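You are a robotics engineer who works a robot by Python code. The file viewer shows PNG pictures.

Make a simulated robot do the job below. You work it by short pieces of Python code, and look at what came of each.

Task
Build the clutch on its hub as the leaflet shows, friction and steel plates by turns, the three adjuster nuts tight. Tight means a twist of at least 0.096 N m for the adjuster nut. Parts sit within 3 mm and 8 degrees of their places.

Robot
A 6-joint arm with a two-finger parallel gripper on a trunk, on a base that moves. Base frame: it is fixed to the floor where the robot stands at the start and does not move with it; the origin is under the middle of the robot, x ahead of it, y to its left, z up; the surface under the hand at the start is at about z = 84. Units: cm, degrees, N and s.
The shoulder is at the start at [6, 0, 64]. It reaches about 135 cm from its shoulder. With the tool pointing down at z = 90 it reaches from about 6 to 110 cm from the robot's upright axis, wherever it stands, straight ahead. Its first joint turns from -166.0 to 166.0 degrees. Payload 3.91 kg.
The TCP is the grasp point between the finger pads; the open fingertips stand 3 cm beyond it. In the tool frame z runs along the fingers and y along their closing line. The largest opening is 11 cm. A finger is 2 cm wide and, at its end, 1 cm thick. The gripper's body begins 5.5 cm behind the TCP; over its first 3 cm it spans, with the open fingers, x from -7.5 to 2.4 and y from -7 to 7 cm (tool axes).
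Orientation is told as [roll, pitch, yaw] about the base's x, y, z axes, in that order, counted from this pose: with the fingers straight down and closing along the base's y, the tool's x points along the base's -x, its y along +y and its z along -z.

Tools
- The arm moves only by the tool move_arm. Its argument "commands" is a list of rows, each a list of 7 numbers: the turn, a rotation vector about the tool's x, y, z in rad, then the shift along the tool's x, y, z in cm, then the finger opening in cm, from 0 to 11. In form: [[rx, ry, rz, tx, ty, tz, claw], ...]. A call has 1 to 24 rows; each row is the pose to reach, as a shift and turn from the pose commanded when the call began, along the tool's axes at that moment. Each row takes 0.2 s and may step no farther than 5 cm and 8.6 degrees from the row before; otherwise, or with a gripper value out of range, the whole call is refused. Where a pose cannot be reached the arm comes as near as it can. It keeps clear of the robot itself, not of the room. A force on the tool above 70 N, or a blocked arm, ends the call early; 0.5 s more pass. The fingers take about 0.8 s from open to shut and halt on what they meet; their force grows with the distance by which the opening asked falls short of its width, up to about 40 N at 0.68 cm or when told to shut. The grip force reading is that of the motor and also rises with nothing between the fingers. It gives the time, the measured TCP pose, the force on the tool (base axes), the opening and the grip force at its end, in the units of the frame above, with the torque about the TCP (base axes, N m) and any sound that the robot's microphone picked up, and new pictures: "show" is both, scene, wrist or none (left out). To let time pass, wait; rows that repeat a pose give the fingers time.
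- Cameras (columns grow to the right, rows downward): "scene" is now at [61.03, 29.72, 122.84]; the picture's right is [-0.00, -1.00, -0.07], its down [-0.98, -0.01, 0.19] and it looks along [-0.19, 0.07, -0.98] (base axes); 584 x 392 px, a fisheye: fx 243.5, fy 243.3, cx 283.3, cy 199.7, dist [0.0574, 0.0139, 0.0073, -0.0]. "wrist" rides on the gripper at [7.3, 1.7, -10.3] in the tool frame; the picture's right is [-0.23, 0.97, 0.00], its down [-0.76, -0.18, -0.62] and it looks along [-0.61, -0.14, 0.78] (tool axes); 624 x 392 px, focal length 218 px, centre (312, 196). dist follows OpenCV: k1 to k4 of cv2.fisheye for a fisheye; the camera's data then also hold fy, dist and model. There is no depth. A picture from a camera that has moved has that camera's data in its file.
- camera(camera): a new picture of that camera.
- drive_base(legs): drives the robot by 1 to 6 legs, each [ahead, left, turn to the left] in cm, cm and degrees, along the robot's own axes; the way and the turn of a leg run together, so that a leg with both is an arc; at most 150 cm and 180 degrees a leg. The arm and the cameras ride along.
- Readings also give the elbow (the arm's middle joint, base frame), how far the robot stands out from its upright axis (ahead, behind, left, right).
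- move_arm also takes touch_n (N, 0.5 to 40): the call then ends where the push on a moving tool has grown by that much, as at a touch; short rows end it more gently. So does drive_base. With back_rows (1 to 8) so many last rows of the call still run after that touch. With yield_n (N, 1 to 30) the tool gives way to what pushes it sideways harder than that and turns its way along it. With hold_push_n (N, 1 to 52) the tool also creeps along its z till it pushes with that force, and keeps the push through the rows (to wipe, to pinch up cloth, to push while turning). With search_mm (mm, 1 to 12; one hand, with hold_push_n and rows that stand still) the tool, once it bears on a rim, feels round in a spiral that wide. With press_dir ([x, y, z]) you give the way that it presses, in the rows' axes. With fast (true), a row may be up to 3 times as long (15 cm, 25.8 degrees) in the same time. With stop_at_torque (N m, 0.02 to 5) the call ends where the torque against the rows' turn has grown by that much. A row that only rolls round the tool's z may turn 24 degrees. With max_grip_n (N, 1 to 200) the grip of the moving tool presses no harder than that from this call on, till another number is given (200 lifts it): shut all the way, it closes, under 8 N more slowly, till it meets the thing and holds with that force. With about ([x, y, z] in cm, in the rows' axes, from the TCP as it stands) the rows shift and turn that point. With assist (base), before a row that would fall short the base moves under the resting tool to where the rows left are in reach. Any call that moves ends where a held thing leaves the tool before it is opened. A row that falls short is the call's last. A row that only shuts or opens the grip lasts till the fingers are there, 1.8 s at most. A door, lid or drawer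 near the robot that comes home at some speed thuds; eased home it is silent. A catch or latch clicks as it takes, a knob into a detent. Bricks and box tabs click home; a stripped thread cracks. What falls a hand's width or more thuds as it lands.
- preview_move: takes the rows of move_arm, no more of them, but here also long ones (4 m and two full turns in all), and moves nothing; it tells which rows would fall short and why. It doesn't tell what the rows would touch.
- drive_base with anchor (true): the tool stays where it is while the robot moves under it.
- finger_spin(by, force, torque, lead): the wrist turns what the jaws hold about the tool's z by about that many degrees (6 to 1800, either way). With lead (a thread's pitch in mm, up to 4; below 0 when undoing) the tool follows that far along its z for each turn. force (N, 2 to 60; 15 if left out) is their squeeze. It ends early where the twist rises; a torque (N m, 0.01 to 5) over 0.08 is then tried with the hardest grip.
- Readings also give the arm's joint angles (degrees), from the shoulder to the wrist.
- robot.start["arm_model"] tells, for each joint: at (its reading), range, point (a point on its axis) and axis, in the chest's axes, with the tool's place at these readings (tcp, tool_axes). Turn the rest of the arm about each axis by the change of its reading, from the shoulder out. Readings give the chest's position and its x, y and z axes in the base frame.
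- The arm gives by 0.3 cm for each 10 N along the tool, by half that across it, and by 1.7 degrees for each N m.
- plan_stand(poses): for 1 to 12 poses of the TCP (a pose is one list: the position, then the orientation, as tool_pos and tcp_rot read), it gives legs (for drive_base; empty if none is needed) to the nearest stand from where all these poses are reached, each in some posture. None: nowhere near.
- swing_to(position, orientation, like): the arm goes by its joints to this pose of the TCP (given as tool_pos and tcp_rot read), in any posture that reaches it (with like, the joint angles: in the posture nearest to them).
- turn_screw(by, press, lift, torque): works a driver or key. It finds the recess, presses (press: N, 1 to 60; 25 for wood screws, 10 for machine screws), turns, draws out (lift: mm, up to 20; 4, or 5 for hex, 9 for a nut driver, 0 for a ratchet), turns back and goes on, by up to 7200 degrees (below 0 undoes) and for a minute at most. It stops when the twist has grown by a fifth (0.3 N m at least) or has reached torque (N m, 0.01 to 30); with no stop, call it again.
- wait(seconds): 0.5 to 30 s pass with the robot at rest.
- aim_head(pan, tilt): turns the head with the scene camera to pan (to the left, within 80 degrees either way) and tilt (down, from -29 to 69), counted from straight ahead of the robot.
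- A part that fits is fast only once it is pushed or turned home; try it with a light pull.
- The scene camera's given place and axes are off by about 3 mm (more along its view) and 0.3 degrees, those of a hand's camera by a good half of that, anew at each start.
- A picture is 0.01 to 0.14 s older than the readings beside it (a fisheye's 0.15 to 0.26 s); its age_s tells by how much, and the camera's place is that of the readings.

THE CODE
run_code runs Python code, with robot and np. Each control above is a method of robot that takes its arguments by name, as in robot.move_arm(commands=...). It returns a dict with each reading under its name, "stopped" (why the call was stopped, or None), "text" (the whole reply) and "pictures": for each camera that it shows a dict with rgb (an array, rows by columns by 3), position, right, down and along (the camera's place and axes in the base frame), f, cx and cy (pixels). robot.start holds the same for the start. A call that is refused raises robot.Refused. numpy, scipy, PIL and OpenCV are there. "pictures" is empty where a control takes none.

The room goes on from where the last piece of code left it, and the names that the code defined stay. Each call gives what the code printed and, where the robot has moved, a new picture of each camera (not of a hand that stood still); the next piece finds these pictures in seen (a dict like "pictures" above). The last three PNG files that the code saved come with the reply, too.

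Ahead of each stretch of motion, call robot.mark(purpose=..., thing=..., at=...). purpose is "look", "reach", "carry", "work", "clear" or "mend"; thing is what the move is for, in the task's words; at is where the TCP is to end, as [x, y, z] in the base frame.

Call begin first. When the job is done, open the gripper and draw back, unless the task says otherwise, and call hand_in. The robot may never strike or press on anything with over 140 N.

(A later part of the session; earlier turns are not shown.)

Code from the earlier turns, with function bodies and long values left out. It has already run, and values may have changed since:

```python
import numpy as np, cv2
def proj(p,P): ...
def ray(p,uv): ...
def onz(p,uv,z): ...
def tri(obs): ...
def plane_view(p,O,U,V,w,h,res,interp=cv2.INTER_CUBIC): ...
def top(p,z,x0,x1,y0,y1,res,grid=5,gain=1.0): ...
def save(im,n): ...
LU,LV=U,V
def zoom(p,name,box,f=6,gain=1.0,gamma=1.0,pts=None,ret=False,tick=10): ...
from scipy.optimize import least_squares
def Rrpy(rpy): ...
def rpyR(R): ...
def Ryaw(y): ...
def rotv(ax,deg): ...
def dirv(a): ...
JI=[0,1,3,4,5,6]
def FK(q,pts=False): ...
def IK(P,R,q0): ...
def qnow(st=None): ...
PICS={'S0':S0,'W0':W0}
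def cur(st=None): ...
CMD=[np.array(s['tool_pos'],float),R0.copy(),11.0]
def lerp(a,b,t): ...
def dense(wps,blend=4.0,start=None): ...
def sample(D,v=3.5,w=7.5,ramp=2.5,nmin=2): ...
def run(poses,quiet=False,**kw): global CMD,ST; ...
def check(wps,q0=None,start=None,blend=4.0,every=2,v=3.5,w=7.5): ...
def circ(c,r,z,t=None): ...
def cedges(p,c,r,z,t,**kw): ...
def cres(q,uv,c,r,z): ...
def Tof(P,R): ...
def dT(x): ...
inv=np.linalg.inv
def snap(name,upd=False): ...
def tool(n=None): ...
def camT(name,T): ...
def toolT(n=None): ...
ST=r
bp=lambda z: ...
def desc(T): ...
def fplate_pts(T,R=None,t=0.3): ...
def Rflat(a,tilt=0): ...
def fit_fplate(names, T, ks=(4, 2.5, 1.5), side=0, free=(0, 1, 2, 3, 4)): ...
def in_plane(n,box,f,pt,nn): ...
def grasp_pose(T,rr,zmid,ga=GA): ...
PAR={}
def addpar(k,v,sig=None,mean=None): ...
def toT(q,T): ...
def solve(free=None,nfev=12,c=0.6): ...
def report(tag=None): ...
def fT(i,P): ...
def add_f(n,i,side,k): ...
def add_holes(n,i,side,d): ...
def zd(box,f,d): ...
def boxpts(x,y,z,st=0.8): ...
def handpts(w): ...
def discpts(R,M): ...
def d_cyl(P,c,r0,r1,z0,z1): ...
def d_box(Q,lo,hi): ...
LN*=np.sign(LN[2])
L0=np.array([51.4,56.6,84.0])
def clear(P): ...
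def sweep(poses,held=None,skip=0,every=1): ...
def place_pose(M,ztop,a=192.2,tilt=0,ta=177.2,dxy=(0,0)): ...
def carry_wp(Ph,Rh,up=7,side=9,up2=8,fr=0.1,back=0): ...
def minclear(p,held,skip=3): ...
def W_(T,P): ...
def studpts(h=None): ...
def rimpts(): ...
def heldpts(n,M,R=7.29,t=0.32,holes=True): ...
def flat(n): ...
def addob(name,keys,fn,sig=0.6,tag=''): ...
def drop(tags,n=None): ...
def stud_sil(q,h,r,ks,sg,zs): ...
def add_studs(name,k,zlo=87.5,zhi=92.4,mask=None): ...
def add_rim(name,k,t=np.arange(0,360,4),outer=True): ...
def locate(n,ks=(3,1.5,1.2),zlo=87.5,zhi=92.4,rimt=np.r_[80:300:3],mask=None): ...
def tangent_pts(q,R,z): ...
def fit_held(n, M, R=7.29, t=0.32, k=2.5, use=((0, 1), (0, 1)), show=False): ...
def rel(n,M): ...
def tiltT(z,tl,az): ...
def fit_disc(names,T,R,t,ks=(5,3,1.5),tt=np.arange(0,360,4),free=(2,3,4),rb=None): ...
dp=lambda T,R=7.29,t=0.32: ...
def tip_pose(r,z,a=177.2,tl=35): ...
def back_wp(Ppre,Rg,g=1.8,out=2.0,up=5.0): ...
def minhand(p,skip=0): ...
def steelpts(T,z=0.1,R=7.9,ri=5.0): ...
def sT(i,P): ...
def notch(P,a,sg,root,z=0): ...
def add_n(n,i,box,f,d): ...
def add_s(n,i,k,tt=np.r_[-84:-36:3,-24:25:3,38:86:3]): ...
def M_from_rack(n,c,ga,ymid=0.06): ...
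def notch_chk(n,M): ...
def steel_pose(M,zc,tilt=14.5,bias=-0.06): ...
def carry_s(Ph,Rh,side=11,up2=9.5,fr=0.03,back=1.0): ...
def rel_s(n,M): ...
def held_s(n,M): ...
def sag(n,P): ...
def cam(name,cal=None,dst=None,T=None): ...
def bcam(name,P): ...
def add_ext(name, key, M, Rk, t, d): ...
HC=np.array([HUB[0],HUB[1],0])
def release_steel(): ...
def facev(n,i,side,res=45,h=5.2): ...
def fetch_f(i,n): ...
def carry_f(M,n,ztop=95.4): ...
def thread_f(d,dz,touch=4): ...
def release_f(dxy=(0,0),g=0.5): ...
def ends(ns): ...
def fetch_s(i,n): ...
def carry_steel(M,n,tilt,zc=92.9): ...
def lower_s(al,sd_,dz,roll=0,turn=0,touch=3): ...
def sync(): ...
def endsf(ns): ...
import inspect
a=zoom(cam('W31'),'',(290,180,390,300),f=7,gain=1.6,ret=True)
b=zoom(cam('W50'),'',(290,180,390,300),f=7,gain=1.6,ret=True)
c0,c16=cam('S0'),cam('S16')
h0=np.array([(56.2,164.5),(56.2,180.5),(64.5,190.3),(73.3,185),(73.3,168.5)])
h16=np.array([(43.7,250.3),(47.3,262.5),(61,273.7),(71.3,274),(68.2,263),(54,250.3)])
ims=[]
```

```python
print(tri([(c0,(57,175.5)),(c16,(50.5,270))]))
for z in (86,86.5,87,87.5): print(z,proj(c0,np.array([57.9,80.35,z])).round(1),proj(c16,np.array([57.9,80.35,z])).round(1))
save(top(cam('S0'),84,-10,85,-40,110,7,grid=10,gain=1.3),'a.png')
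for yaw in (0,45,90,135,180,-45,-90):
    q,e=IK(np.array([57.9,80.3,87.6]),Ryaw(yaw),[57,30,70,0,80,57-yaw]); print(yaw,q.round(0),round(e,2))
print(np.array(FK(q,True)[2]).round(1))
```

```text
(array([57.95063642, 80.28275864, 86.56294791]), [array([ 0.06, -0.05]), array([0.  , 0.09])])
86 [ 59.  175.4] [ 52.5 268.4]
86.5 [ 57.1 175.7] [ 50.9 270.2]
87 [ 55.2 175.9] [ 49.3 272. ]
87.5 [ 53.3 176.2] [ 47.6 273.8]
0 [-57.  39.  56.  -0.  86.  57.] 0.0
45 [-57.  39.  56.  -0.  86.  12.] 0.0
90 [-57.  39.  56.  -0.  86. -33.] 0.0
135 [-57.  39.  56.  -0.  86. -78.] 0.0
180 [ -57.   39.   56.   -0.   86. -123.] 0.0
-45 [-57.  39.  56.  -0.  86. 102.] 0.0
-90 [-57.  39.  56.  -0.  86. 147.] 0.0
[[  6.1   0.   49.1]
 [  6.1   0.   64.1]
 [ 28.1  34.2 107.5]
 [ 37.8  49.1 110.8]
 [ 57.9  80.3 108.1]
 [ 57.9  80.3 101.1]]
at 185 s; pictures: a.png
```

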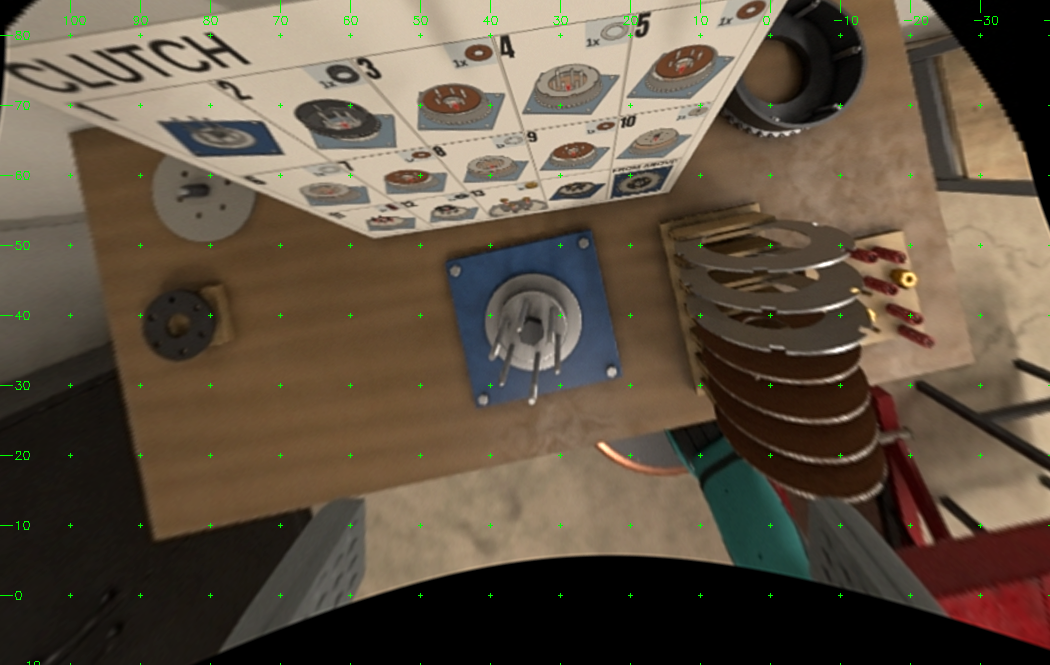

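```python
print(robot.start['text'][:3000])
q0=[robot.start[k] for k in robot.start if 'joint' in k]; print(q0)
print(JI)
for k in ['S1','S2','S3','S4','S16','S17']:
    print(k,np.array(cam(k)['position']).round(0))
save(np.vstack([np.hstack([PICS[k]['rgb'] for k in row]) for row in (['S0','S1'],['S13','S16'],['S17','S4'])]),'a.png')
```

```text
time_s: 0.0
tool_pos: [51.78, 28.99, 119.21]
tcp_rot: [0.1, 0.1, 0.0]
wrist_force: [-0.1, 0.1, 0.4]
wrist_torque: [-0.01, -0.04, 0.01]
grip_width: 10.99
finger_force: 0.1
joint angles: [-32.4, -3.0, 0.0, 80.5, 0.1, 102.4, 32.5]
elbow: [7.19, 0.63, 123.19]
robot x, y, heading: [0.11, 0.38, -0.3]
stands out: [63.8, 30.5, 36.1, 30.5]
chest position: [6.26, 0.09, 64.0]
chest axes: [[1.0, 0.0, -0.0024], [0.0, 1.0, -0.0009], [0.0024, 0.0009, 1.0]]
head pan, tilt: [4.1, 11.1]
[[-32.4, -3.0, 0.0, 80.5, 0.1, 102.4, 32.5]]
[0, 1, 3, 4, 5, 6]
S1 [ 69. -10. 104.]
S2 [ 69. -10.  92.]
S3 [ 69. -10.  92.]
S4 [ 67. -10. 104.]
S16 [ 44.  29. 109.]
S17 [ 40.  -0. 111.]
at 185 s; pictures: a.png
```

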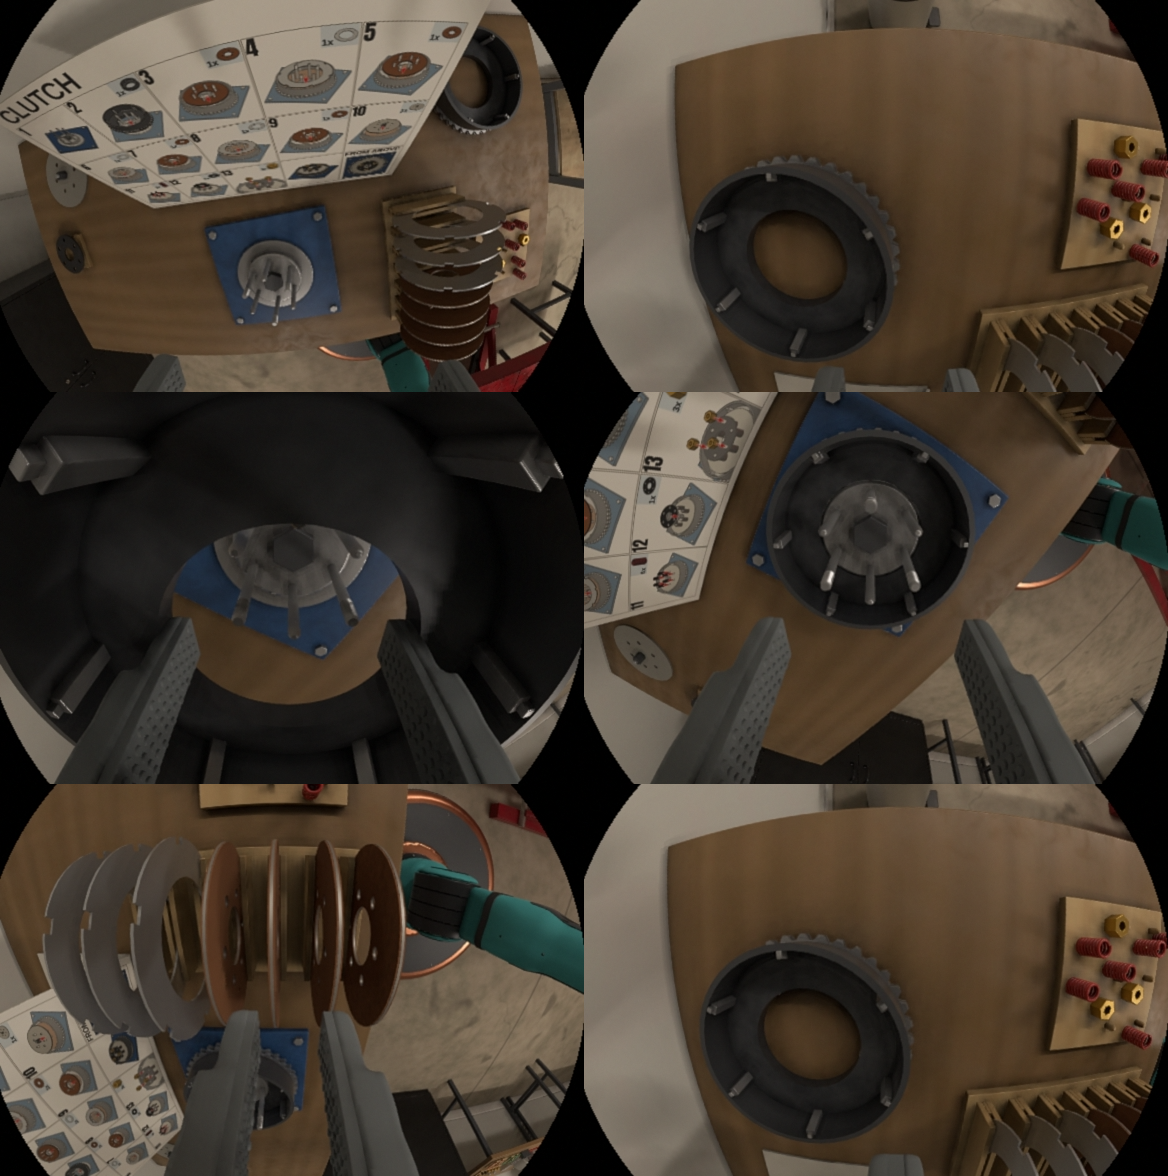

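```python
P17,R17=tool('17'); q,e=IK(P17,R17,[0,-20,120,0,80,-100]); print(q.round(1),e)
pts=FK(q,True)[2]; print(pts.round(1))
c=cam('S17'); a,b=pts[1],pts[2]; u=(b-a)/np.linalg.norm(b-a)
L=[]
for s in np.arange(0,45,5):
    X=a+s*u; v=X-c['position']; n=np.cross(u,v); n/=np.linalg.norm(n)
    L+=[(X,(255,255,0)),([X+n*r for r in (-6,6)],(255,0,0)),([X+n*r for r in (-5,5)],(0,255,0)),([X+n*r for r in (-4,4)],(0,0,255))]
zoom(c,'a.png',(380,30,584,240),f=5,gain=1.5,pts=L)
e1,e2=onz(c0,(92,346),84),onz(c0,(530,296),84); print(e1,e2,e1@dirv(12.2),e2@dirv(12.2))
for uv in [(160,354),(300,347),(370,337)]: print(onz(c0,uv,84)@dirv(12.2))
```

```text
[-1.000e+01 -2.550e+01  1.124e+02  1.000e-01  9.330e+01  8.810e+01] 3.367454873430677e-11
[[  6.1   0.   49.1]
 [  6.1   0.   64.1]
 [-14.9  -3.7 119.6]
 [  2.   -0.7 125.1]
 [ 38.6   5.8 127.1]
 [ 38.6   5.8 120.1]]
[ 8.5922639  87.92914467 84.        ] [ 30.23231629 -27.66783998  84.        ] 26.979823898936736 23.70264581367031
26.27309205848512
27.0631451364449
26.625690549201106
at 185 s; pictures: a.png
```

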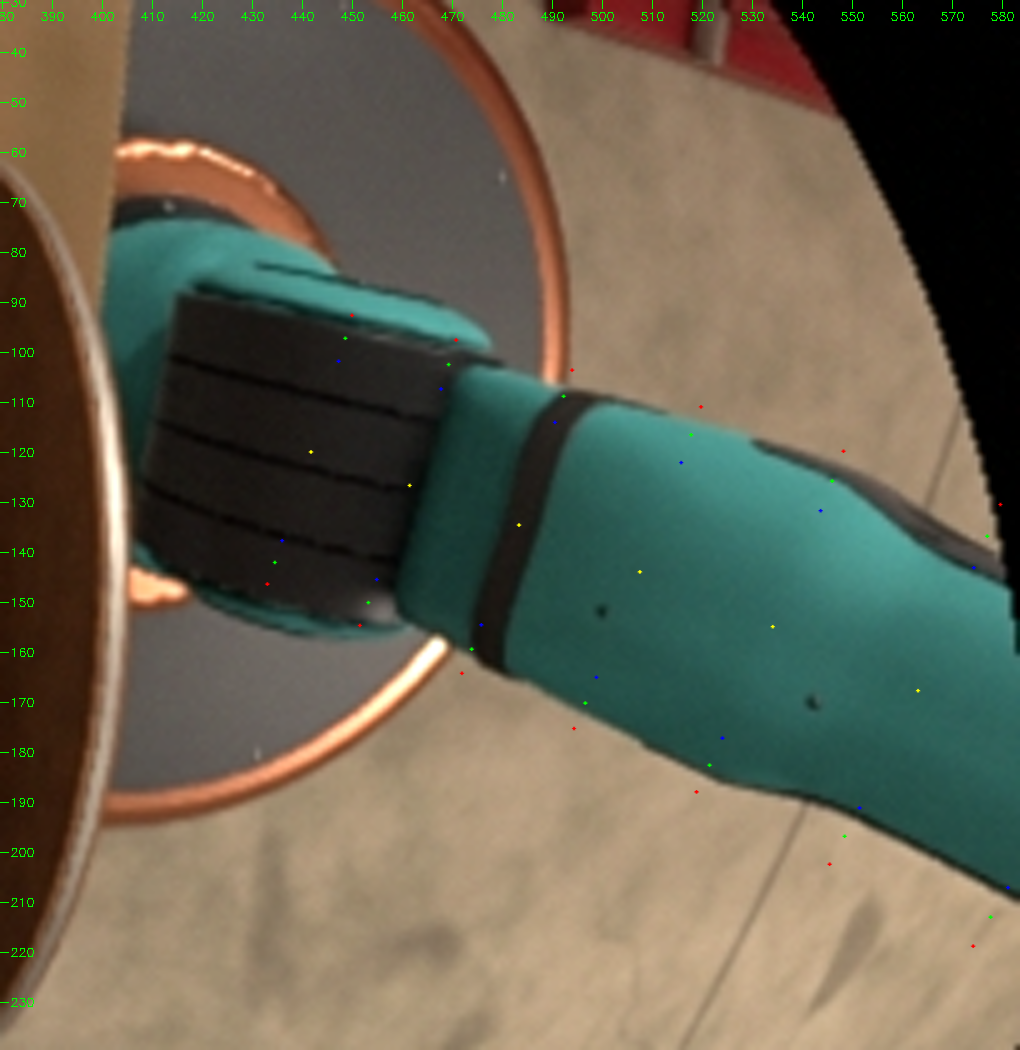

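```python
def Rlean(yaw,tl): return rotv(dirv(yaw+90),-tl)@Ryaw(yaw)
R=Rlean(79,10); print(R.round(2))
def edge_gap(q):
    p=FK(q,True)[2]; a,b=p[1],p[2]; s=np.linspace(0,1,60)[:,None]; X=a+s*(b-a)
    return np.hypot(np.maximum(26.5-X@dirv(12.2),0),np.maximum(X[:,2]-84,0)).min()
DC=np.array([57.92,80.3,84.4])
def knob_pose(C,yaw,tl=10,h=0.45):   # fingertips' middle h above the disc's top; pads on the knob
    R=Rlean(yaw,tl); K=C+[0,0,h+0.6]; return K-R[:,2]*2.4,R
Pg,Rg=knob_pose(DC,79); print(Pg)
q,e=IK(Pg,Rg,[-57,30,70,0,80,-20]); print(q.round(1),e,edge_gap(q))
sync()
Ppre=Pg-Rg[:,2]*7
wp=[(np.array([31,46,103.]),lerp((CMD[0],CMD[1],0),(Ppre,Rg,0),0.3)[1],2),(np.array([44,68,101.]),lerp((CMD[0],CMD[1],0),(Ppre,Rg,0),0.8)[1],3.5),(Ppre,Rg,4)]
check(wp,blend=10,v=4.2,w=8); p=sample(dense(wp,10),4.2,8,ramp=3); sweep(p,every=2)
```

```text
[[-0.19 -0.98  0.03]
 [-0.97  0.19  0.17]
 [-0.17 -0.   -0.98]]
[57.84047928 79.89090135 87.81353861]
[-56.2  34.   63.5   4.   73.2 -23.6] 1.5428653363323858e-10 7.930575031334196
sync [0.13 0.04 0.08] [0.09 0.07 0.25]
16 rows
0 [29.3 35.4 98. ] [-68.  -0.  88.] 0.6 q [-83. -20. 132. -70.  78.  18.] err 0.0 elbow [  4. -16. 121.]
2 [ 30.3  41.3 100.7] [-57.  -2.  87.] 1.4 q [-81. -16. 122. -59.  75.  12.] err 0.0 elbow [  4. -12. 122.]
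4 [ 33.   48.8 102.3] [-44.  -5.  86.] 2.1 q [-76.  -9. 110. -46.  71.   4.] err 0.0 elbow [  5.  -4. 123.]
6 [ 36.9  56.  102.1] [-33.  -7.  85.] 2.7 q [-70.  -1. 100. -33.  69.  -4.] err 0.0 elbow [  7.   3. 123.]
8 [ 41.2  63.  101.3] [-22.  -8.  83.] 3.2 q [-66.   7.  90. -20.  70. -11.] err 0.0 elbow [ 11.  11. 122.]
10 [46.3 69.2 99.8] [-13.  -9.  81.] 3.5 q [-62.  16.  79.  -9.  72. -16.] err 0.0 elbow [ 16.  18. 120.]
12 [52.1 74.4 97.2] [ -6. -10.  80.] 3.8 q [-59.  24.  69.  -2.  75. -21.] err 0.0 elbow [ 21.  24. 116.]
14 [57.  78.2 95. ] [ -1. -10.  79.] 4.0 q [-56.  32.  60.   3.  79. -23.] err 0.0 elbow [ 26.  29. 112.]
15 [57.6 78.7 94.7] [  0. -10.  79.] 4.0 q [-56.  33.  59.   4.  80. -23.] err 0.0 elbow [ 26.  30. 111.]
 0 [29.2 35.2 97.9] hand studs 4.8
 2 [ 30.   40.  100.2] hand studs 6.6
 4 [ 32.3  47.3 102.2] hand basket 10.2
 6 [ 36.   54.4 102.2] hand table 14.3
 8 [ 40.   61.2 101.6] hand table 13.7
10 [ 44.7  67.5 100.3] hand table 12.6
12 [50.2 72.9 98.1] hand table 10.6
14 [55.6 77.2 95.6] hand table 8.4
16 [57.6 78.7 94.7] hand table 7.6
at 185 s; pictures: none, as the robot has not moved
```

```python
robot.mark(purpose='reach',thing='release disc',at=Pg.round(1).tolist())
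run(p+[p[-1]]); snap('57')
```

```text
t 189.6 pos [57.67, 78.34, 95.15] rot [-0.2, -10.0, 79.0] F [-0.3, 0.6, 0.4] T [0.0, 0.02, 0.02] w 3.96 gf 0.1 q [-55.8, 31.7, 0.0, 59.1, 3.9, 79.6, -23.5]  
  >> joints allow a turn about the tool's z of: [190.0, -140.0]
at 190 s; pictures: scene, wrist
```

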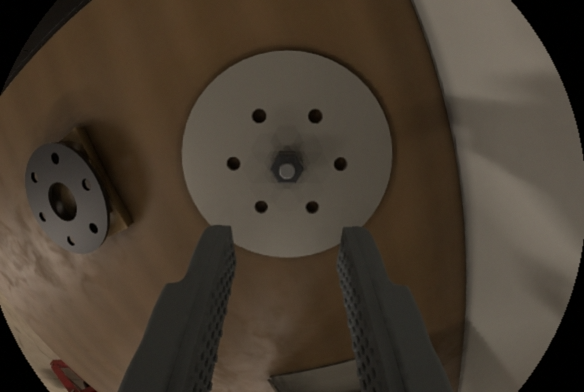

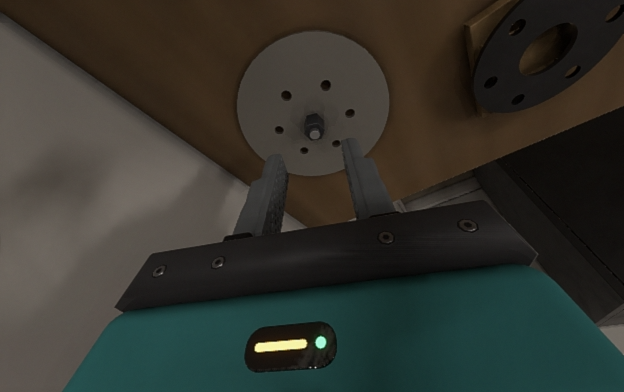

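```python
a=zoom(cam('S57'),'',(220,95,355,225),f=6,gain=2,ret=True); b=zoom(cam('W57'),'',(255,50,385,180),f=6,gain=2,ret=True)
save(np.hstack([a,b]),'a.png')
a=zoom(cam('S57'),'',(15,115,145,265),f=5,gain=2.2,ret=True); b=zoom(cam('W57'),'',(450,0,624,150),f=5,gain=3,ret=True)
save(np.hstack([a,b]),'b.png')
```

```text
at 190 s; pictures: a.png, b.png
```

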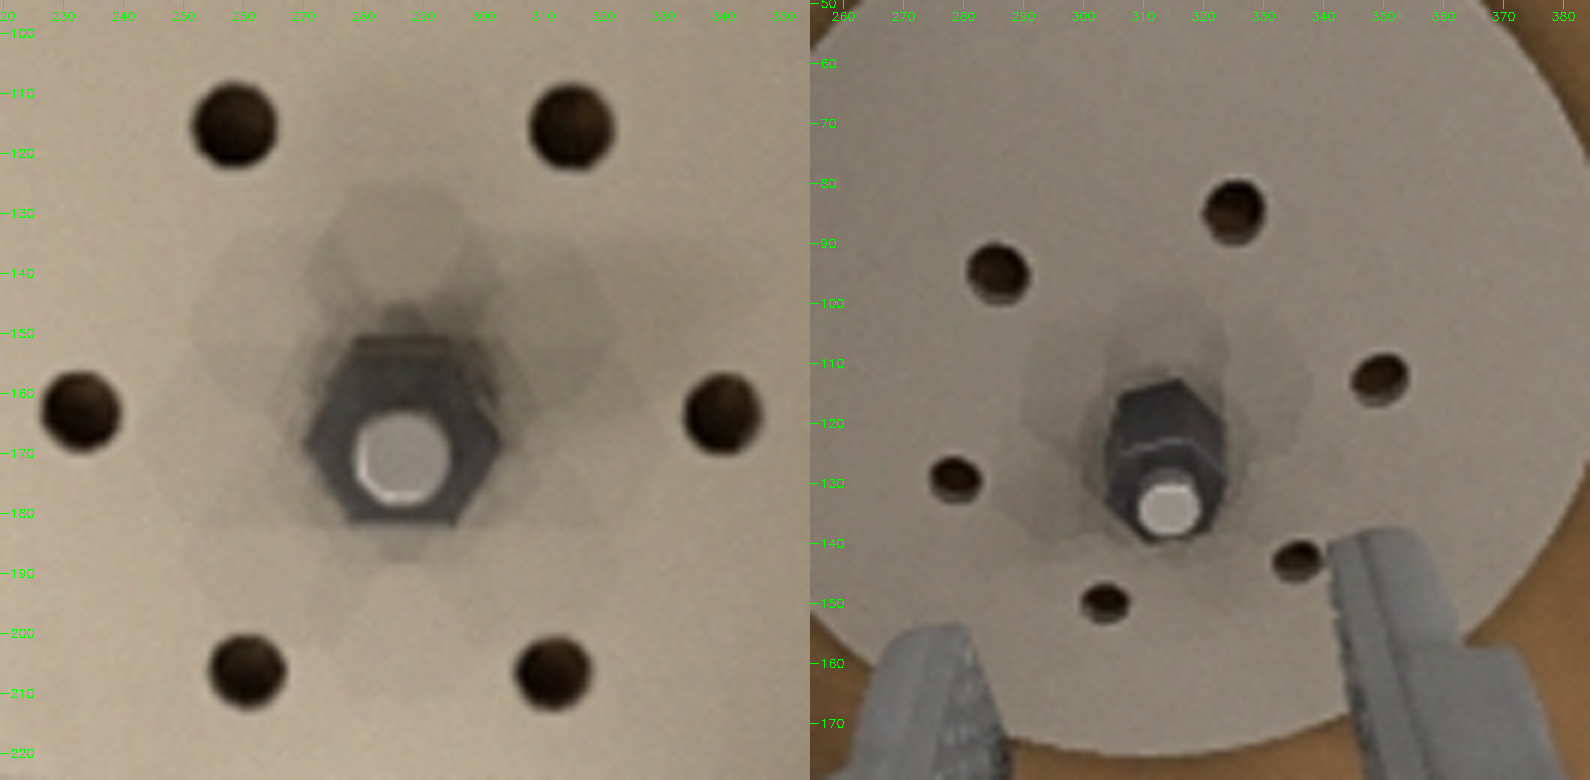

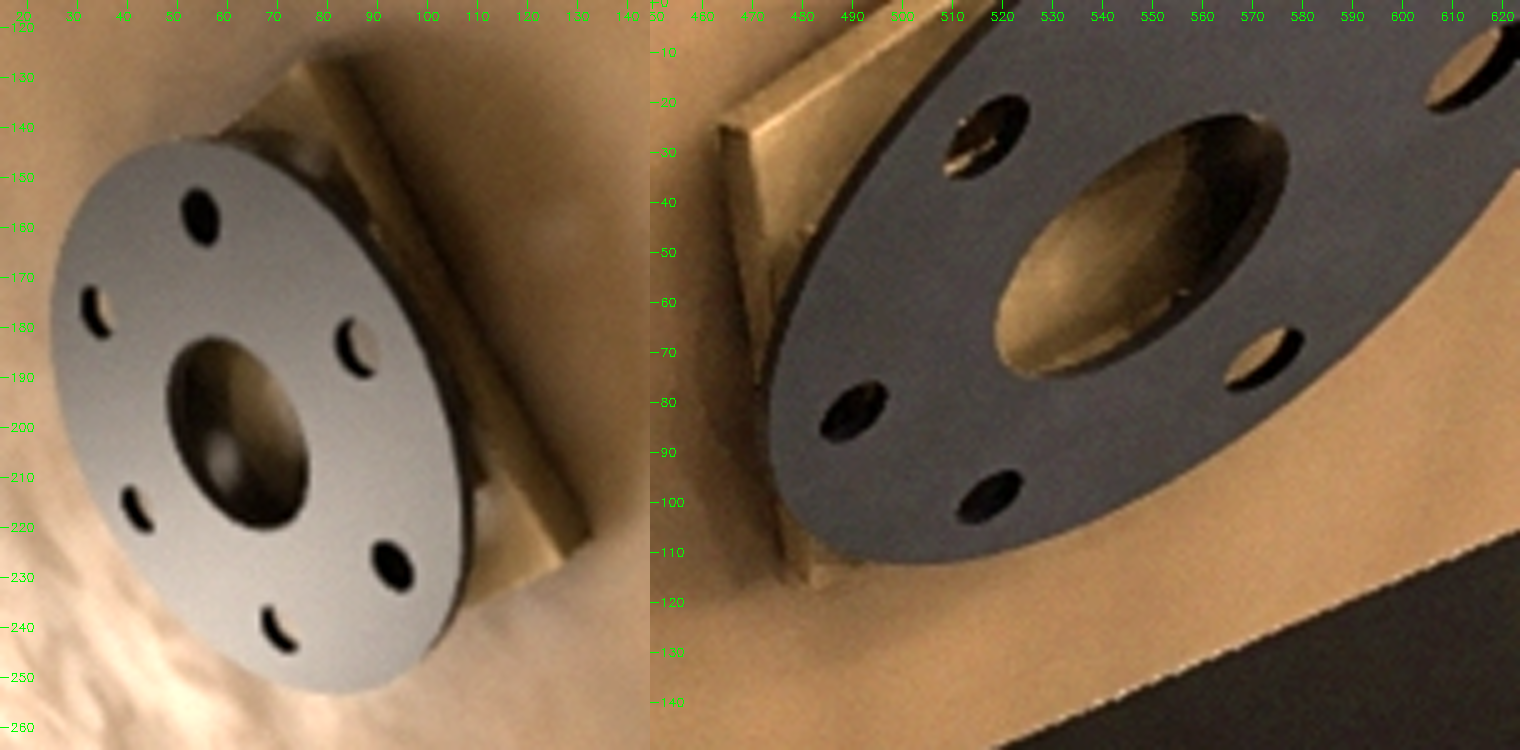

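```python
def fit_holed(names,T0,Rout,rh=0.465,ks=(5,2.5,1.5),free=(0,1,2,3,4,5),rin=None,mask=None,fitr=False,outer=True,holes=range(6),verbose=True):
    T=T0.copy(); rad=np.array([Rout,rh,rin or 1.0],float)
    C=[(np.zeros(2),0,np.arange(0,360,4),0)]*outer+[(3.6*dirv(60*i)[:2],1,np.arange(0,360,15),1) for i in holes]+([(np.zeros(2),2,np.arange(0,360,8),1)] if rin else [])
    for k in ks:
        E=[]
        for n in names:
            q=camT(n,T)
            for c,ri,t,hole in C:
                v=np.array(q['position'])-np.r_[c,0]; X=circ(c,rad[ri],0,t); nrm=np.stack([np.cos(np.radians(t)),np.sin(np.radians(t)),0*t],1)
                vv=np.array(q['position'])-X; s=(nrm*vv).sum(1)/np.abs(vv[:,2])
                ok=(s>-0.15) if hole else (s<0.15)     # edges where no wall shows
                if mask is not None: ok&=mask(n,proj(q,X))
                if ok.sum()<3: continue
                uv=cedges(q,c,rad[ri],0,t[ok],k=k)
                if len(uv)>2: E.append((n,c,ri,uv))
        def full(x): y=np.zeros(6); y[list(free)]=x[:len(free)]; return y
        def f(x):
            Tx=T@dT(full(x)); cs={n:camT(n,Tx) for n in names}; r_=rad+(x[len(free):] if fitr else 0)
            return np.r_[np.concatenate([cres(cs[n],uv,c,r_[ri],0) for n,c,ri,uv in E]),x[len(free):]*0.1]
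        rr=least_squares(f,np.zeros(len(free)+3*fitr),loss='cauchy',f_scale=0.2*k); T=T@dT(full(rr.x))
        if fitr: rad+=rr.x[len(free):]
    if verbose: print('centre',T[:3,3].round(3),'yaw %.2f'%np.degrees(np.arctan2(T[1,0],T[0,0])),'tilt',np.degrees(T[:2,2]).round(2),'rad',rad.round(3),'res %.2f'%np.median(abs(rr.fun)),len(rr.fun))
    return T
hs=np.array([onz(cam('S57'),u,84.4) for u in [(258.5,115.5),(314.7,115.8),(339.8,163.5),(311.7,206.7),(260.6,206.5),(233,163)]]); print(hs.round(2),hs.mean(0))
T0=Tof(hs.mean(0),rotv([0,0,1],-11))
TD=fit_holed(['S57','W57'],T0,7.3,fitr=True)
TD=fit_holed(['S57','W57'],TD,7.3,fitr=True,ks=(2,1.5))
for nm,uvS,uvW in (('button',(286.3,171),(314.2,134.3)),('corner',(270,168.5),(323.7,129.7)),('corner',(303.3,168.5),(303.7,135))):
    X,e=tri([(cam('S57'),uvS),(cam('W57'),uvW)]); print(nm,(inv(TD)@np.r_[X,1]).round(2),e)
```

```text
[[56.8  83.89 84.4 ]
 [60.34 83.22 84.4 ]
 [61.54 79.82 84.4 ]
 [59.19 77.07 84.4 ]
 [55.63 77.74 84.4 ]
 [54.45 81.16 84.4 ]] [57.9901331  80.48326667 84.4       ]
centre [58.009 80.489 84.442] yaw -10.68 tilt [-0.05  0.14] rad [7.318 0.449 1.   ] res 0.18 344
centre [58.009 80.489 84.441] yaw -10.68 tilt [-0.06  0.14] rad [7.319 0.449 1.   ] res 0.17 341
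button [ 0.03 -0.04  2.27  1.  ] [array([0.97, 0.11]), array([ 0.6 , -0.09])]
corner [-0.91  0.    1.82  1.  ] [array([1.37, 0.16]), array([ 0.89, -0.08])]
corner [1.03 0.03 1.89 1.  ] [array([0.98, 0.12]), array([ 0.61, -0.12])]
at 190 s; pictures: none, as the robot has not moved
```

```python
TS=fit_holed(['S57'],TD,7.32,rh=0.45,ks=(2,1.5),free=(0,1,5)); TW=fit_holed(['W57'],TD,7.32,rh=0.45,ks=(3,2,1.5),free=(0,1,5))
def discmodel(T,R=7.32):
    X=np.vstack([circ((0,0),R,0)]+[circ(3.6*dirv(60*i),0.45,0,np.arange(0,360,45)) for i in range(6)]+[circ((0,0),0.975,1.85,np.arange(0,360,60)),[[0,0,2.27]]]); return X@T[:3,:3].T+T[:3,3]
a=zoom(cam('S57'),'',(220,95,355,225),f=6,gain=2,ret=True,pts=[(discmodel(TD),(255,0,0))]); b=zoom(cam('W57'),'',(255,50,385,180),f=6,gain=2,ret=True,pts=[(discmodel(TD),(255,0,0))])
save(np.hstack([a,b]),'a.png')
print({k:np.round(v,3) for k,v in PAR.items() if not k.startswith('d')})
```

```text
centre [58.001 80.491 84.441] yaw -10.71 tilt [-0.06  0.14] rad [7.32 0.45 1.  ] res 0.08 192
centre [58.097 80.474 84.441] yaw -10.64 tilt [-0.06  0.14] rad [7.32 0.45 1.  ] res 0.18 154
{'calS': array([-0.036,  0.165, -0.207, -0.233,  0.381, -0.173]), 'calW': array([-0.105,  0.047, -0.035, -0.193, -0.099, -0.129]), 'calH': array([ 0.039, -0.027, -0.012,  0.06 ,  0.018,  0.017]), 'bas': array([ 8.048, 88.811,  4.737, 85.378, 84.028]), 'bc': array([74.586,  0.183, 72.007, -0.286, 72.067, -0.224]), 'hub': array([40.077, 33.7  , 12.402,  3.617, 93.295, 94.206]), 'f2': array([-0.179,  0.073,  0.008,  0.417, -0.722, -0.056]), 'f3': array([-0.048,  0.073, -0.036,  0.335, -0.199, -0.586]), 'f4': array([ 0.035,  0.101, -0.044,  0.293, -0.469, -0.128]), 'fp': array([7.316, 2.4  , 3.62 , 0.25 ]), 'calF': array([ 0.082, -0.098]), 'srad': array([0.388]), 'rim':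 array([40.046, 33.691, 90.293,  8.119,  8.634]), 'sp': array([8.003, 4.957, 7.379, 0.53 , 0.198]), 's2': array([ 0.036,  0.036, -0.026,  0.365,  0.194,  0.105]), 's3': array([ 0.078,  0.025, -0.011,  0.38 ,  0.512,  0.278]), 'h1': array([-0.003, -0.002]), 'h2': array([0.077, 0.029])}
at 190 s; pictures: a.png
```

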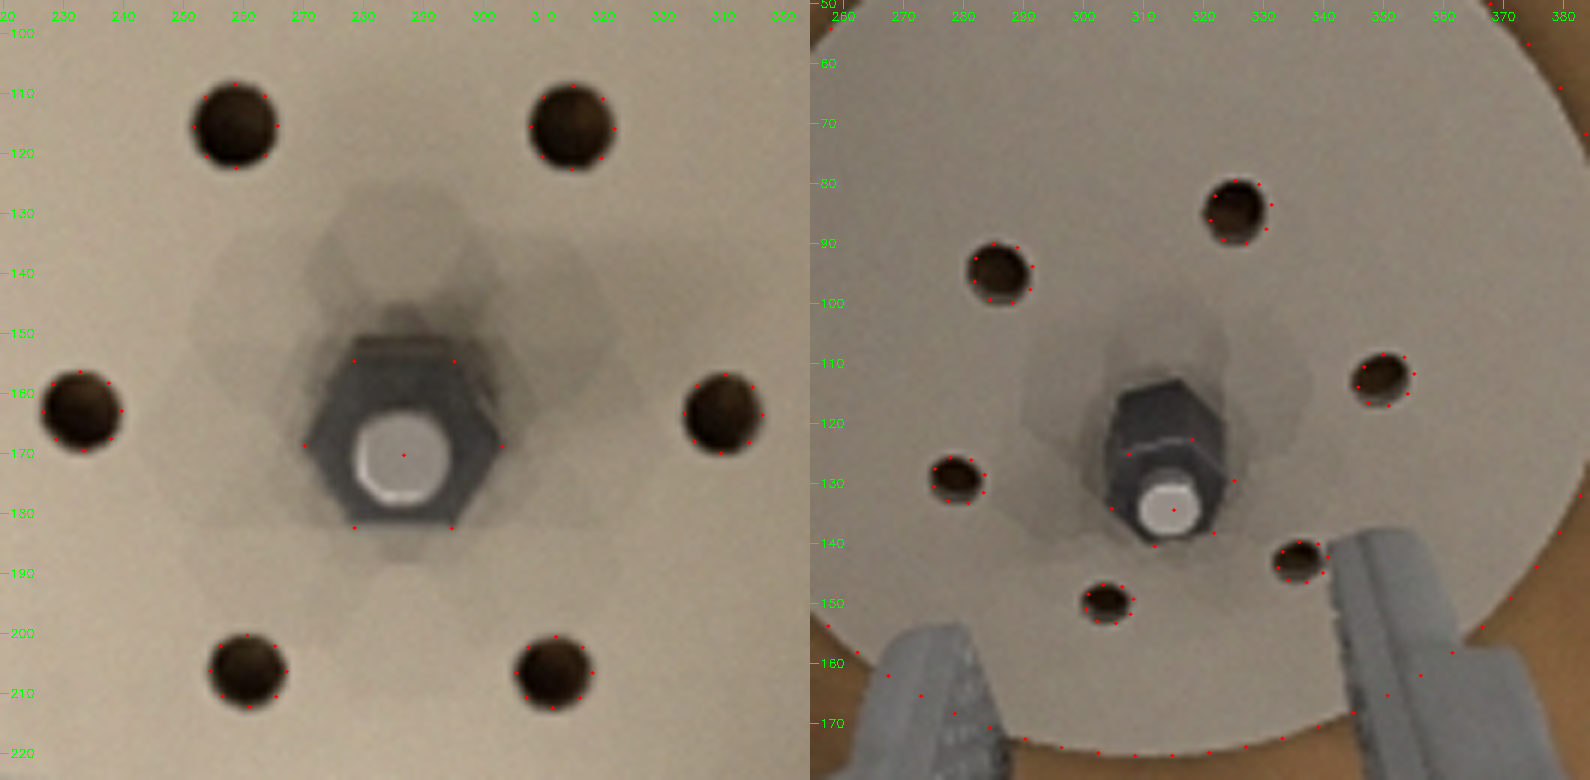

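```python
print(ST['head pan, tilt'])
DC=np.array([58.05,80.48,84.44]); Pg,Rg=knob_pose(DC,49.3,h=0.5); sync()
q,e=IK(Pg,Rg,qnow()); print(Pg,q.round(1),edge_gap(q))
wp=[(Pg+[0,0,2.6],Rg,3.0),(Pg,Rg,2.6)]
p=sample(dense(wp,1.5),1.6,7,ramp=2); print(len(p))
run(p+[p[-1]]); print('off',(cur()[0]-Pg).round(2)); snap('58')
TD=fit_holed(['S58'],TD,7.32,rh=0.45,ks=(5,2,1.5),free=(0,1,2,5),holes=[0,1,2,5]); print((inv(toolT('58'))@TD@[0,0,1.1,1]).round(2))
```

```text
[1.0, 29.8]
sync [ 0.02 -0.37  0.47] [ 0.09 -0.18 -0.02]
[57.77823432 80.16404325 87.90353861] [-57.5  34.   63.5  -1.5  72.6   8.5] 8.207607743243349
8
t 191.6 pos [58.0, 80.31, 87.82] rot [0.2, -9.6, 49.1] F [-0.4, 0.2, -0.7] T [0.0, 0.01, -0.03] w 2.65 gf 0.0 q [-57.4, 33.8, 0.0, 63.4, -1.3, 73.0, 8.5]  
  >> joints allow a turn about the tool's z of: [160.0, -180.0]
off [ 0.22  0.15 -0.08]
centre [57.987 80.557 84.248] yaw -10.73 tilt [-0.06  0.14] rad [7.32 0.45 1.  ] res 0.14 117
[0.22 0.16 2.39 1.  ]
at 192 s; pictures: scene, wrist
```

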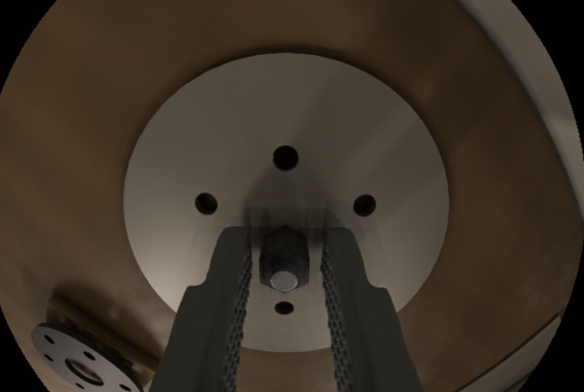

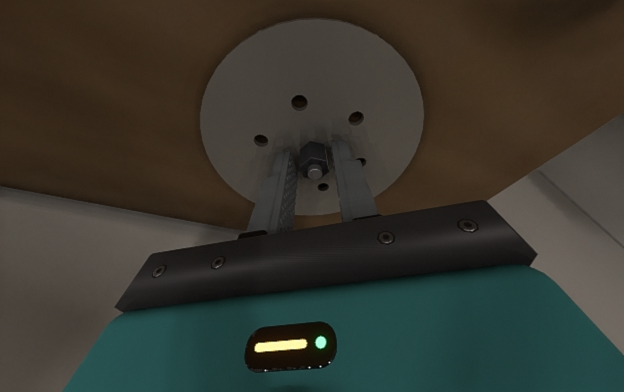

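```python
Pn=CMD[0]+CMD[1]@np.array([0.18,0.12,0]); Pn[2]=CMD[0][2]
run([(Pn,CMD[1],0),(Pn,CMD[1],0)]); snap('59')
def handmask(n,uv):
    u,v=uv[:,0],uv[:,1]
    if n[0]=='S': return ~((v>218)&(np.abs(u-287)<62+(v-218)*0.62))
    return (v<135)|((v<195)&(np.abs(u-312)>62))
TD=fit_holed(['S59','W59'],TD,7.32,rh=0.45,ks=(5,2,1.5),mask=handmask)
TS=fit_holed(['S59'],TD,7.32,rh=0.45,ks=(3,2,1.5),mask=handmask); TW=fit_holed(['W59'],TD,7.32,rh=0.45,ks=(3,2,1.5),mask=handmask,free=(0,1,2,5))
for T in (TD,TS,TW): print((inv(toolT('59'))@T@[0,0,1.1,1]).round(2))
```

```text
t 192.2 pos [57.66, 80.36, 87.72] rot [0.2, -10.0, 49.1] F [1.5, -0.1, 1.9] T [0.09, 0.02, -0.05] w 1.92 gf 40.3 q [-57.5, 33.4, 0.0, 64.0, -1.4, 72.3, 8.7]  
  >> joints allow a turn about the tool's z of: [160.0, -180.0]
centre [57.819 80.527 84.356] yaw -10.39 tilt [0.27 0.34] rad [7.32 0.45 1.  ] res 0.22 182
centre [57.8   80.529 84.359] yaw -10.71 tilt [0.07 0.29] rad [7.32 0.45 1.  ] res 0.13 104
centre [57.863 80.526 84.3  ] yaw -10.62 tilt [0.27 0.34] rad [7.32 0.45 1.  ] res 0.17 81
[0.14 0.04 2.21 1.  ]
[0.15 0.05 2.2  1.  ]
[0.12 0.   2.27 1.  ]
at 192 s; pictures: scene, wrist
```

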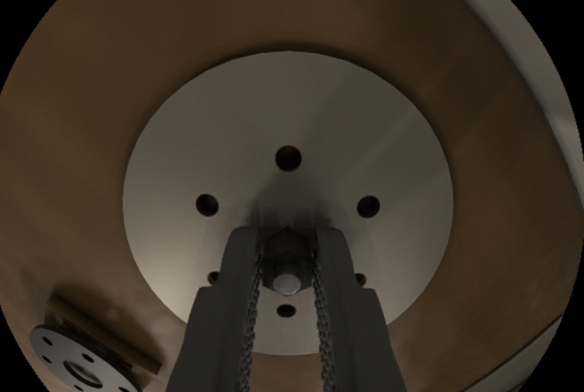

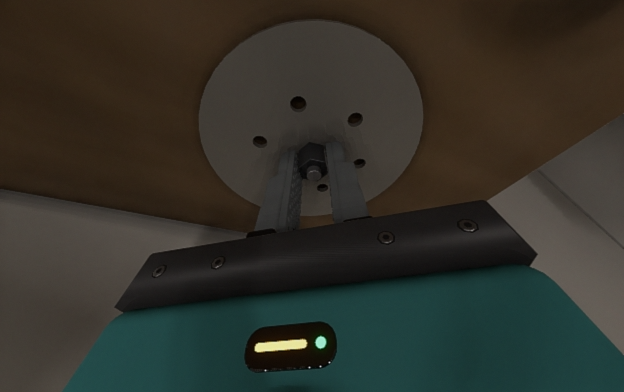

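```python
qS=camT('S59',toolT('59'))
def onx(q,uv,x):
    d=ray(q,uv); o=np.array(q['position']); return o+d*(x-o[0])/d[0]
img=PICS['S59']['rgb']
zoom(cam('S59'),'a.png',(150,200,430,392),f=5,gain=3)
for uv in [(232,228),(213,286),(199,289),(180,345),(166,390),(342,230),(362,288),(376,291),(408,390)]: print(uv,onx(qS,uv,-1).round(2))
MD=inv(toolT('59'))@TS; print(MD.round(3))
```

```text
(232, 228) [-1.    2.03  2.7 ]
(213, 286) [-1.    2.08  0.01]
(199, 289) [-1.    2.45 -0.13]
(180, 345) [-1.    2.46 -1.82]
(166, 390) [-1.    2.47 -2.88]
(342, 230) [-1.   -1.9   2.65]
(362, 288) [-1.   -1.99 -0.01]
(376, 291) [-1.   -2.36 -0.14]
(408, 390) [-1.   -2.38 -2.85]
[[-0.495 -0.85  -0.178  0.35 ]
 [-0.865  0.502  0.006  0.048]
 [ 0.084  0.157 -0.984  3.287]
 [ 0.     0.     0.     1.   ]]
at 192 s; pictures: a.png
```

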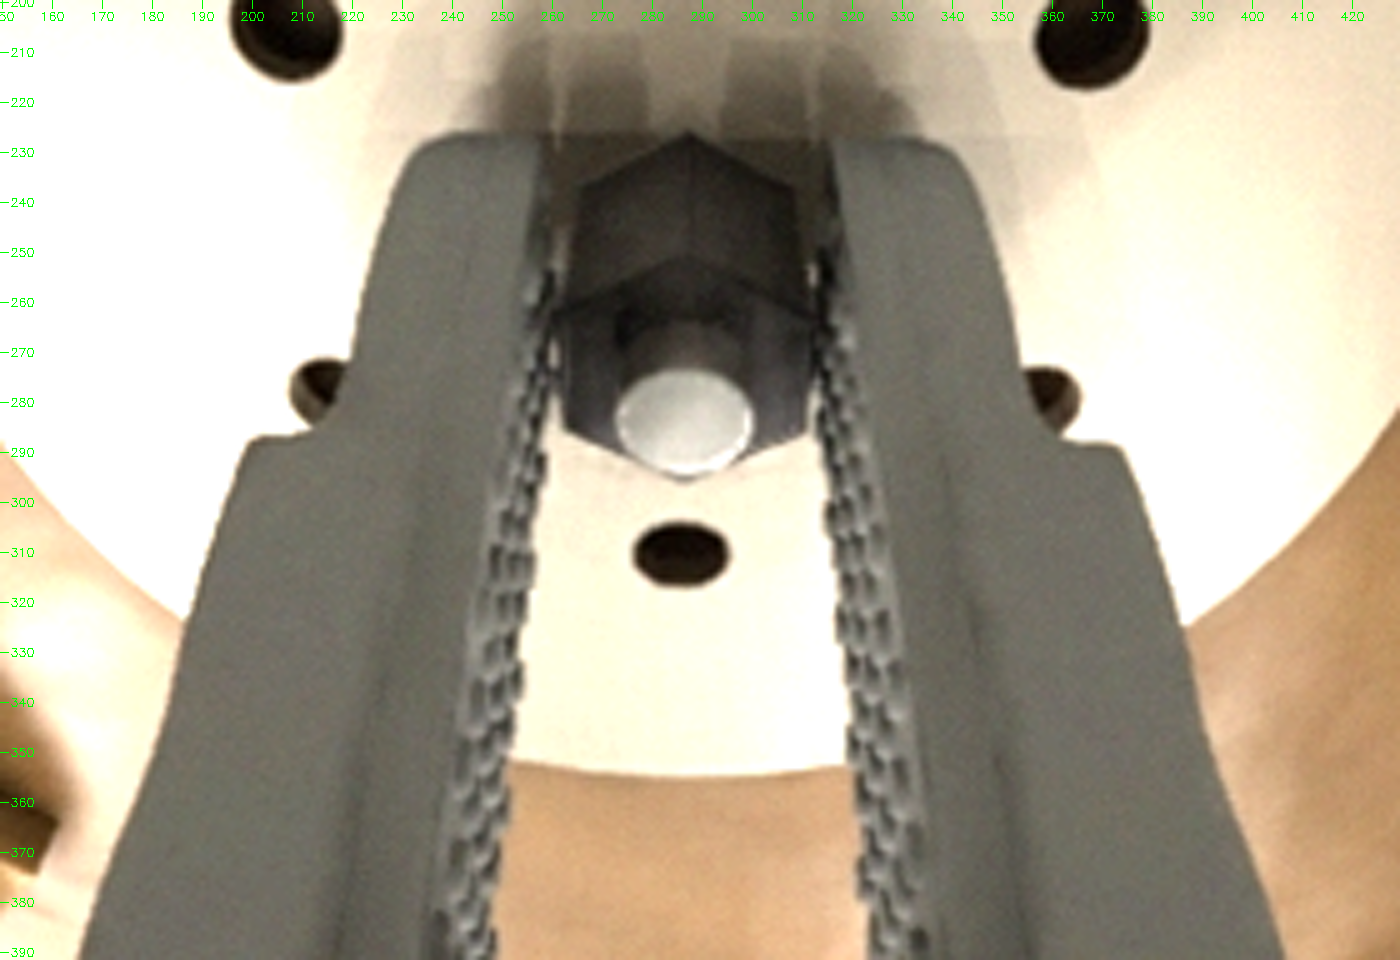

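```python
def part_pose(M,c,z,yaw):
    T=Tof(np.r_[c[0],c[1],z],rotv([0,0,1],yaw))@inv(M); return T[:3,3],T[:3,:3]
sync(); HY=PAR['hub'][2]
Ph,Rh=part_pose(MD,HC,95.9,HY-60); print(Ph,rpyR(Rh))
P0=CMD[0].copy(); R0=CMD[1].copy()
mid=lambda f: lerp((P0,R0,0),(Ph,Rh,0),f)[1]
wp=[(P0+[-0.5,-0.7,5.5],R0,0),(np.array([44,62,101.5]),mid(0.45),0),(Ph+[0,0,2.6],Rh,0),(Ph,Rh,0)]
p=sample(dense(wp,[4,10,2.2]),3.6,7.5,ramp=3); print(len(p))
held=discpts(7.35,MD); print(held.shape); sweep(p,held,every=2); check(wp,every=4)
```

```text
sync [ 0.13  0.21 -0.25] [ 0.12  0.16 -0.17]
[39.85603019 33.58291964 99.19608468] [  0.34805876 -10.25309839  12.1815416 ]
20
(120, 3)
 0 [57.6 80.2 88.2] hand table 1.1 | held table 0.7
 2 [56.9 79.2 92.5] hand table 5.4 | held table 5.1
 4 [53.2 74.3 95.7] hand table 8.5 | held 
 6 [49.4 69.1 98.1] hand leaf 9.6 | held 
 8 [ 46.   63.5 100.1] hand leaf 10.1 | held leaf 5.3
10 [ 43.6  57.2 101.3] hand leaf 9.5 | held 
12 [ 42.3  50.4 101.6] hand basket 10.8 | held 
14 [ 41.3  43.6 101.7] hand studs 6.4 | held studs 4.0
16 [ 40.3  36.8 101.8] hand studs 4.4 | held studs 4.1
18 [39.9 33.6 99.8] hand studs 3.0 | held basket 6.0 studs 2.4
19 [39.9 33.6 99.2] hand studs 2.6 | held basket 5.4 studs 1.9
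20 rows
0 [57.6 80.2 88.3] [  8. -16.  -2.] 0.0 q [-58.  34.  63.  -1.  73.   9.] err 0.0 elbow [ 26.  31. 111.]
4 [52.9 73.8 95.9] [  8. -16.  -7.] 0.0 q [-58.  25.  70.  -2.  76.  15.] err 0.0 elbow [ 21.  25. 116.]
8 [ 45.4  63.8 100.6] [  8. -16. -17.] 0.0 q [-59.  12.  83.  -4.  76.  26.] err 0.0 elbow [ 15.  14. 121.]
12 [ 42.4  51.  101.6] [  8. -16. -26.] 0.0 q [-56.  -0.  97.  -5.  75.  33.] err 0.0 elbow [  9.   4. 123.]
16 [ 40.5  37.7 101.8] [  8. -16. -36.] 0.0 q [-50. -11. 107.  -6.  75.  36.] err 0.0 elbow [  2.  -5. 123.]
19 [39.9 33.6 99.2] [  8. -16. -39.] 0.0 q [-47. -14. 113.  -6.  73.  36.] err 0.0 elbow [ -1.  -8. 123.]
at 192 s; pictures: none, as the robot has not moved
```

```python
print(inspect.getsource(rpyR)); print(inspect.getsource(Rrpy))
import types,dis
used=set()
def names(co):
    for ins in dis.get_instructions(co):
        if ins.opname=='LOAD_GLOBAL': used.add(ins.argval)
    for c in co.co_consts:
        if isinstance(c,types.CodeType): names(c)
for k,v in list(globals().items()):
    if isinstance(v,types.FunctionType) and v.__globals__ is globals(): names(v.__code__)
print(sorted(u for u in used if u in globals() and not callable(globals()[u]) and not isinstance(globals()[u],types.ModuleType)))
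```

```text
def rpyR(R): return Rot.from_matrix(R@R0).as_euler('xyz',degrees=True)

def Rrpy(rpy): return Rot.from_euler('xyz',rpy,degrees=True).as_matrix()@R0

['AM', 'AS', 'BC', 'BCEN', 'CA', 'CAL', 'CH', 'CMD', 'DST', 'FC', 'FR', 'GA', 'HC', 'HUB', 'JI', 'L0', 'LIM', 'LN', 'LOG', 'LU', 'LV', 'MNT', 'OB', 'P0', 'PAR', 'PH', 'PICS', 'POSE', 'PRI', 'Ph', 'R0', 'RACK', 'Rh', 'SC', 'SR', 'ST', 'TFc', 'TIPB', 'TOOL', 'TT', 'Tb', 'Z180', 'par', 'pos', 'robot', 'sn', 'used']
at 192 s; pictures: none, as the robot has not moved
```

```python
R0=np.diag([-1.,1,-1])
print(rpyR(cur()[1]).round(1),rpyR(tool('59')[1]).round(1),rpyR(CMD[1]).round(1),rpyR(p[-1][1]).round(1),Rlean(79,10).round(2))
assert np.abs(rpyR(CMD[1])-np.array(ST['tcp_rot'])).max()<0.6
robot.mark(purpose='carry',thing='release disc',at=[39.9,33.6,92.5])
run(p+[p[-1]]); snap('60')
```

```text
[  0.2 -10.   49.1] [  0.2 -10.   49.1] [  0.2 -10.   49.1] [  0.3 -10.3  12.2] [[-0.19 -0.98  0.03]
 [-0.97  0.19  0.17]
 [-0.17 -0.   -0.98]]
t 196.7 pos [39.81, 33.4, 99.23] rot [0.1, -9.9, 12.3] F [0.0, -0.9, -2.2] T [-0.01, 0.0, -0.05] w 1.91 gf 39.7 q [-47.3, -14.6, 0.0, 112.5, -6.0, 73.8, 36.3]  
  >> joints allow a turn about the tool's z of: [130.0, -200.0]
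at 197 s; pictures: scene, wrist
```

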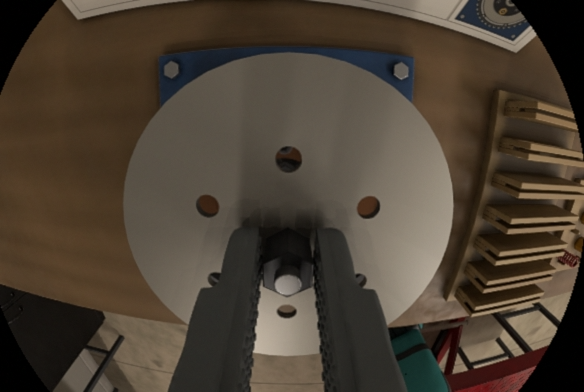

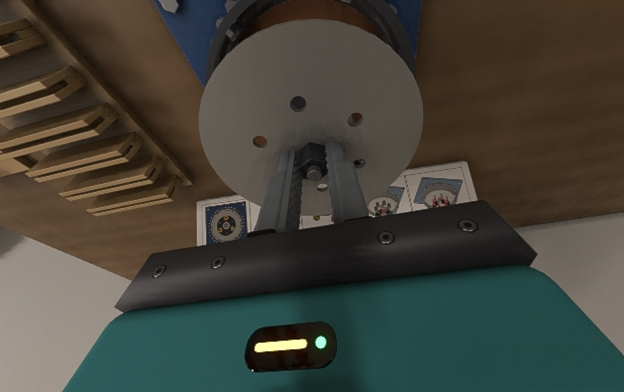

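```python
TS=fit_holed(['S60'],toolT('60')@MD,7.32,rh=0.45,ks=(3,2,1.5),mask=handmask); MD2=inv(toolT('60'))@TS; print((inv(MD)@MD2).round(3))
def studmodel():
    L=[]
    for i in range(6):
        c=HC+3.617*dirv(HY+60*i); zt=(93.3,94.2)[i%2]
        L+=[np.r_[c[:2],zt][None],circ(c,0.39,zt-(0.6,0.1)[i%2],np.arange(0,360,30))]
    return np.vstack(L)
a=zoom(cam('S60'),'',(268,140,308,180),f=18,gain=3,ret=True,pts=[(studmodel(),(255,0,0))]); b=zoom(cam('W60'),'',(278,84,318,124),f=18,gain=3,ret=True,pts=[(studmodel(),(255,0,0))])
save(np.hstack([a,b]),'a.png')
zoom(cam('W60'),'b.png',(150,0,450,110),f=5,gain=3,pts=[(circ(PAR['rim'],8.63,90.29,np.arange(0,360,3)),(255,0,0)),(circ(PAR['rim'],8.12,90.29,np.arange(0,360,3)),(0,255,0))])
ims=[]
for k in ['S16','S0','S60','S56']:
    row=[]
    for a_ in (45,-45):
        B=HC+13.1*dirv(12.3+a_); row.append(plane_view(cam(k),np.r_[B[0]+3,B[1]+3,85.3],[0,-1,0],[-1,0,0],6,6,50))
    ims.append(np.vstack(row))
save(np.clip(np.hstack(ims)*2.0,0,255).astype(np.uint8),'c.png')
```

```text
centre [39.991 33.504 95.986] yaw -47.46 tilt [0.43 0.38] rad [7.32 0.45 1.  ] res 0.15 104
[[ 1.    -0.002  0.002 -0.004]
 [ 0.002  1.     0.003 -0.031]
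 [-0.002 -0.003  1.     0.001]
 [ 0.     0.     0.     1.   ]]
at 197 s; pictures: a.png, b.png, c.png
```

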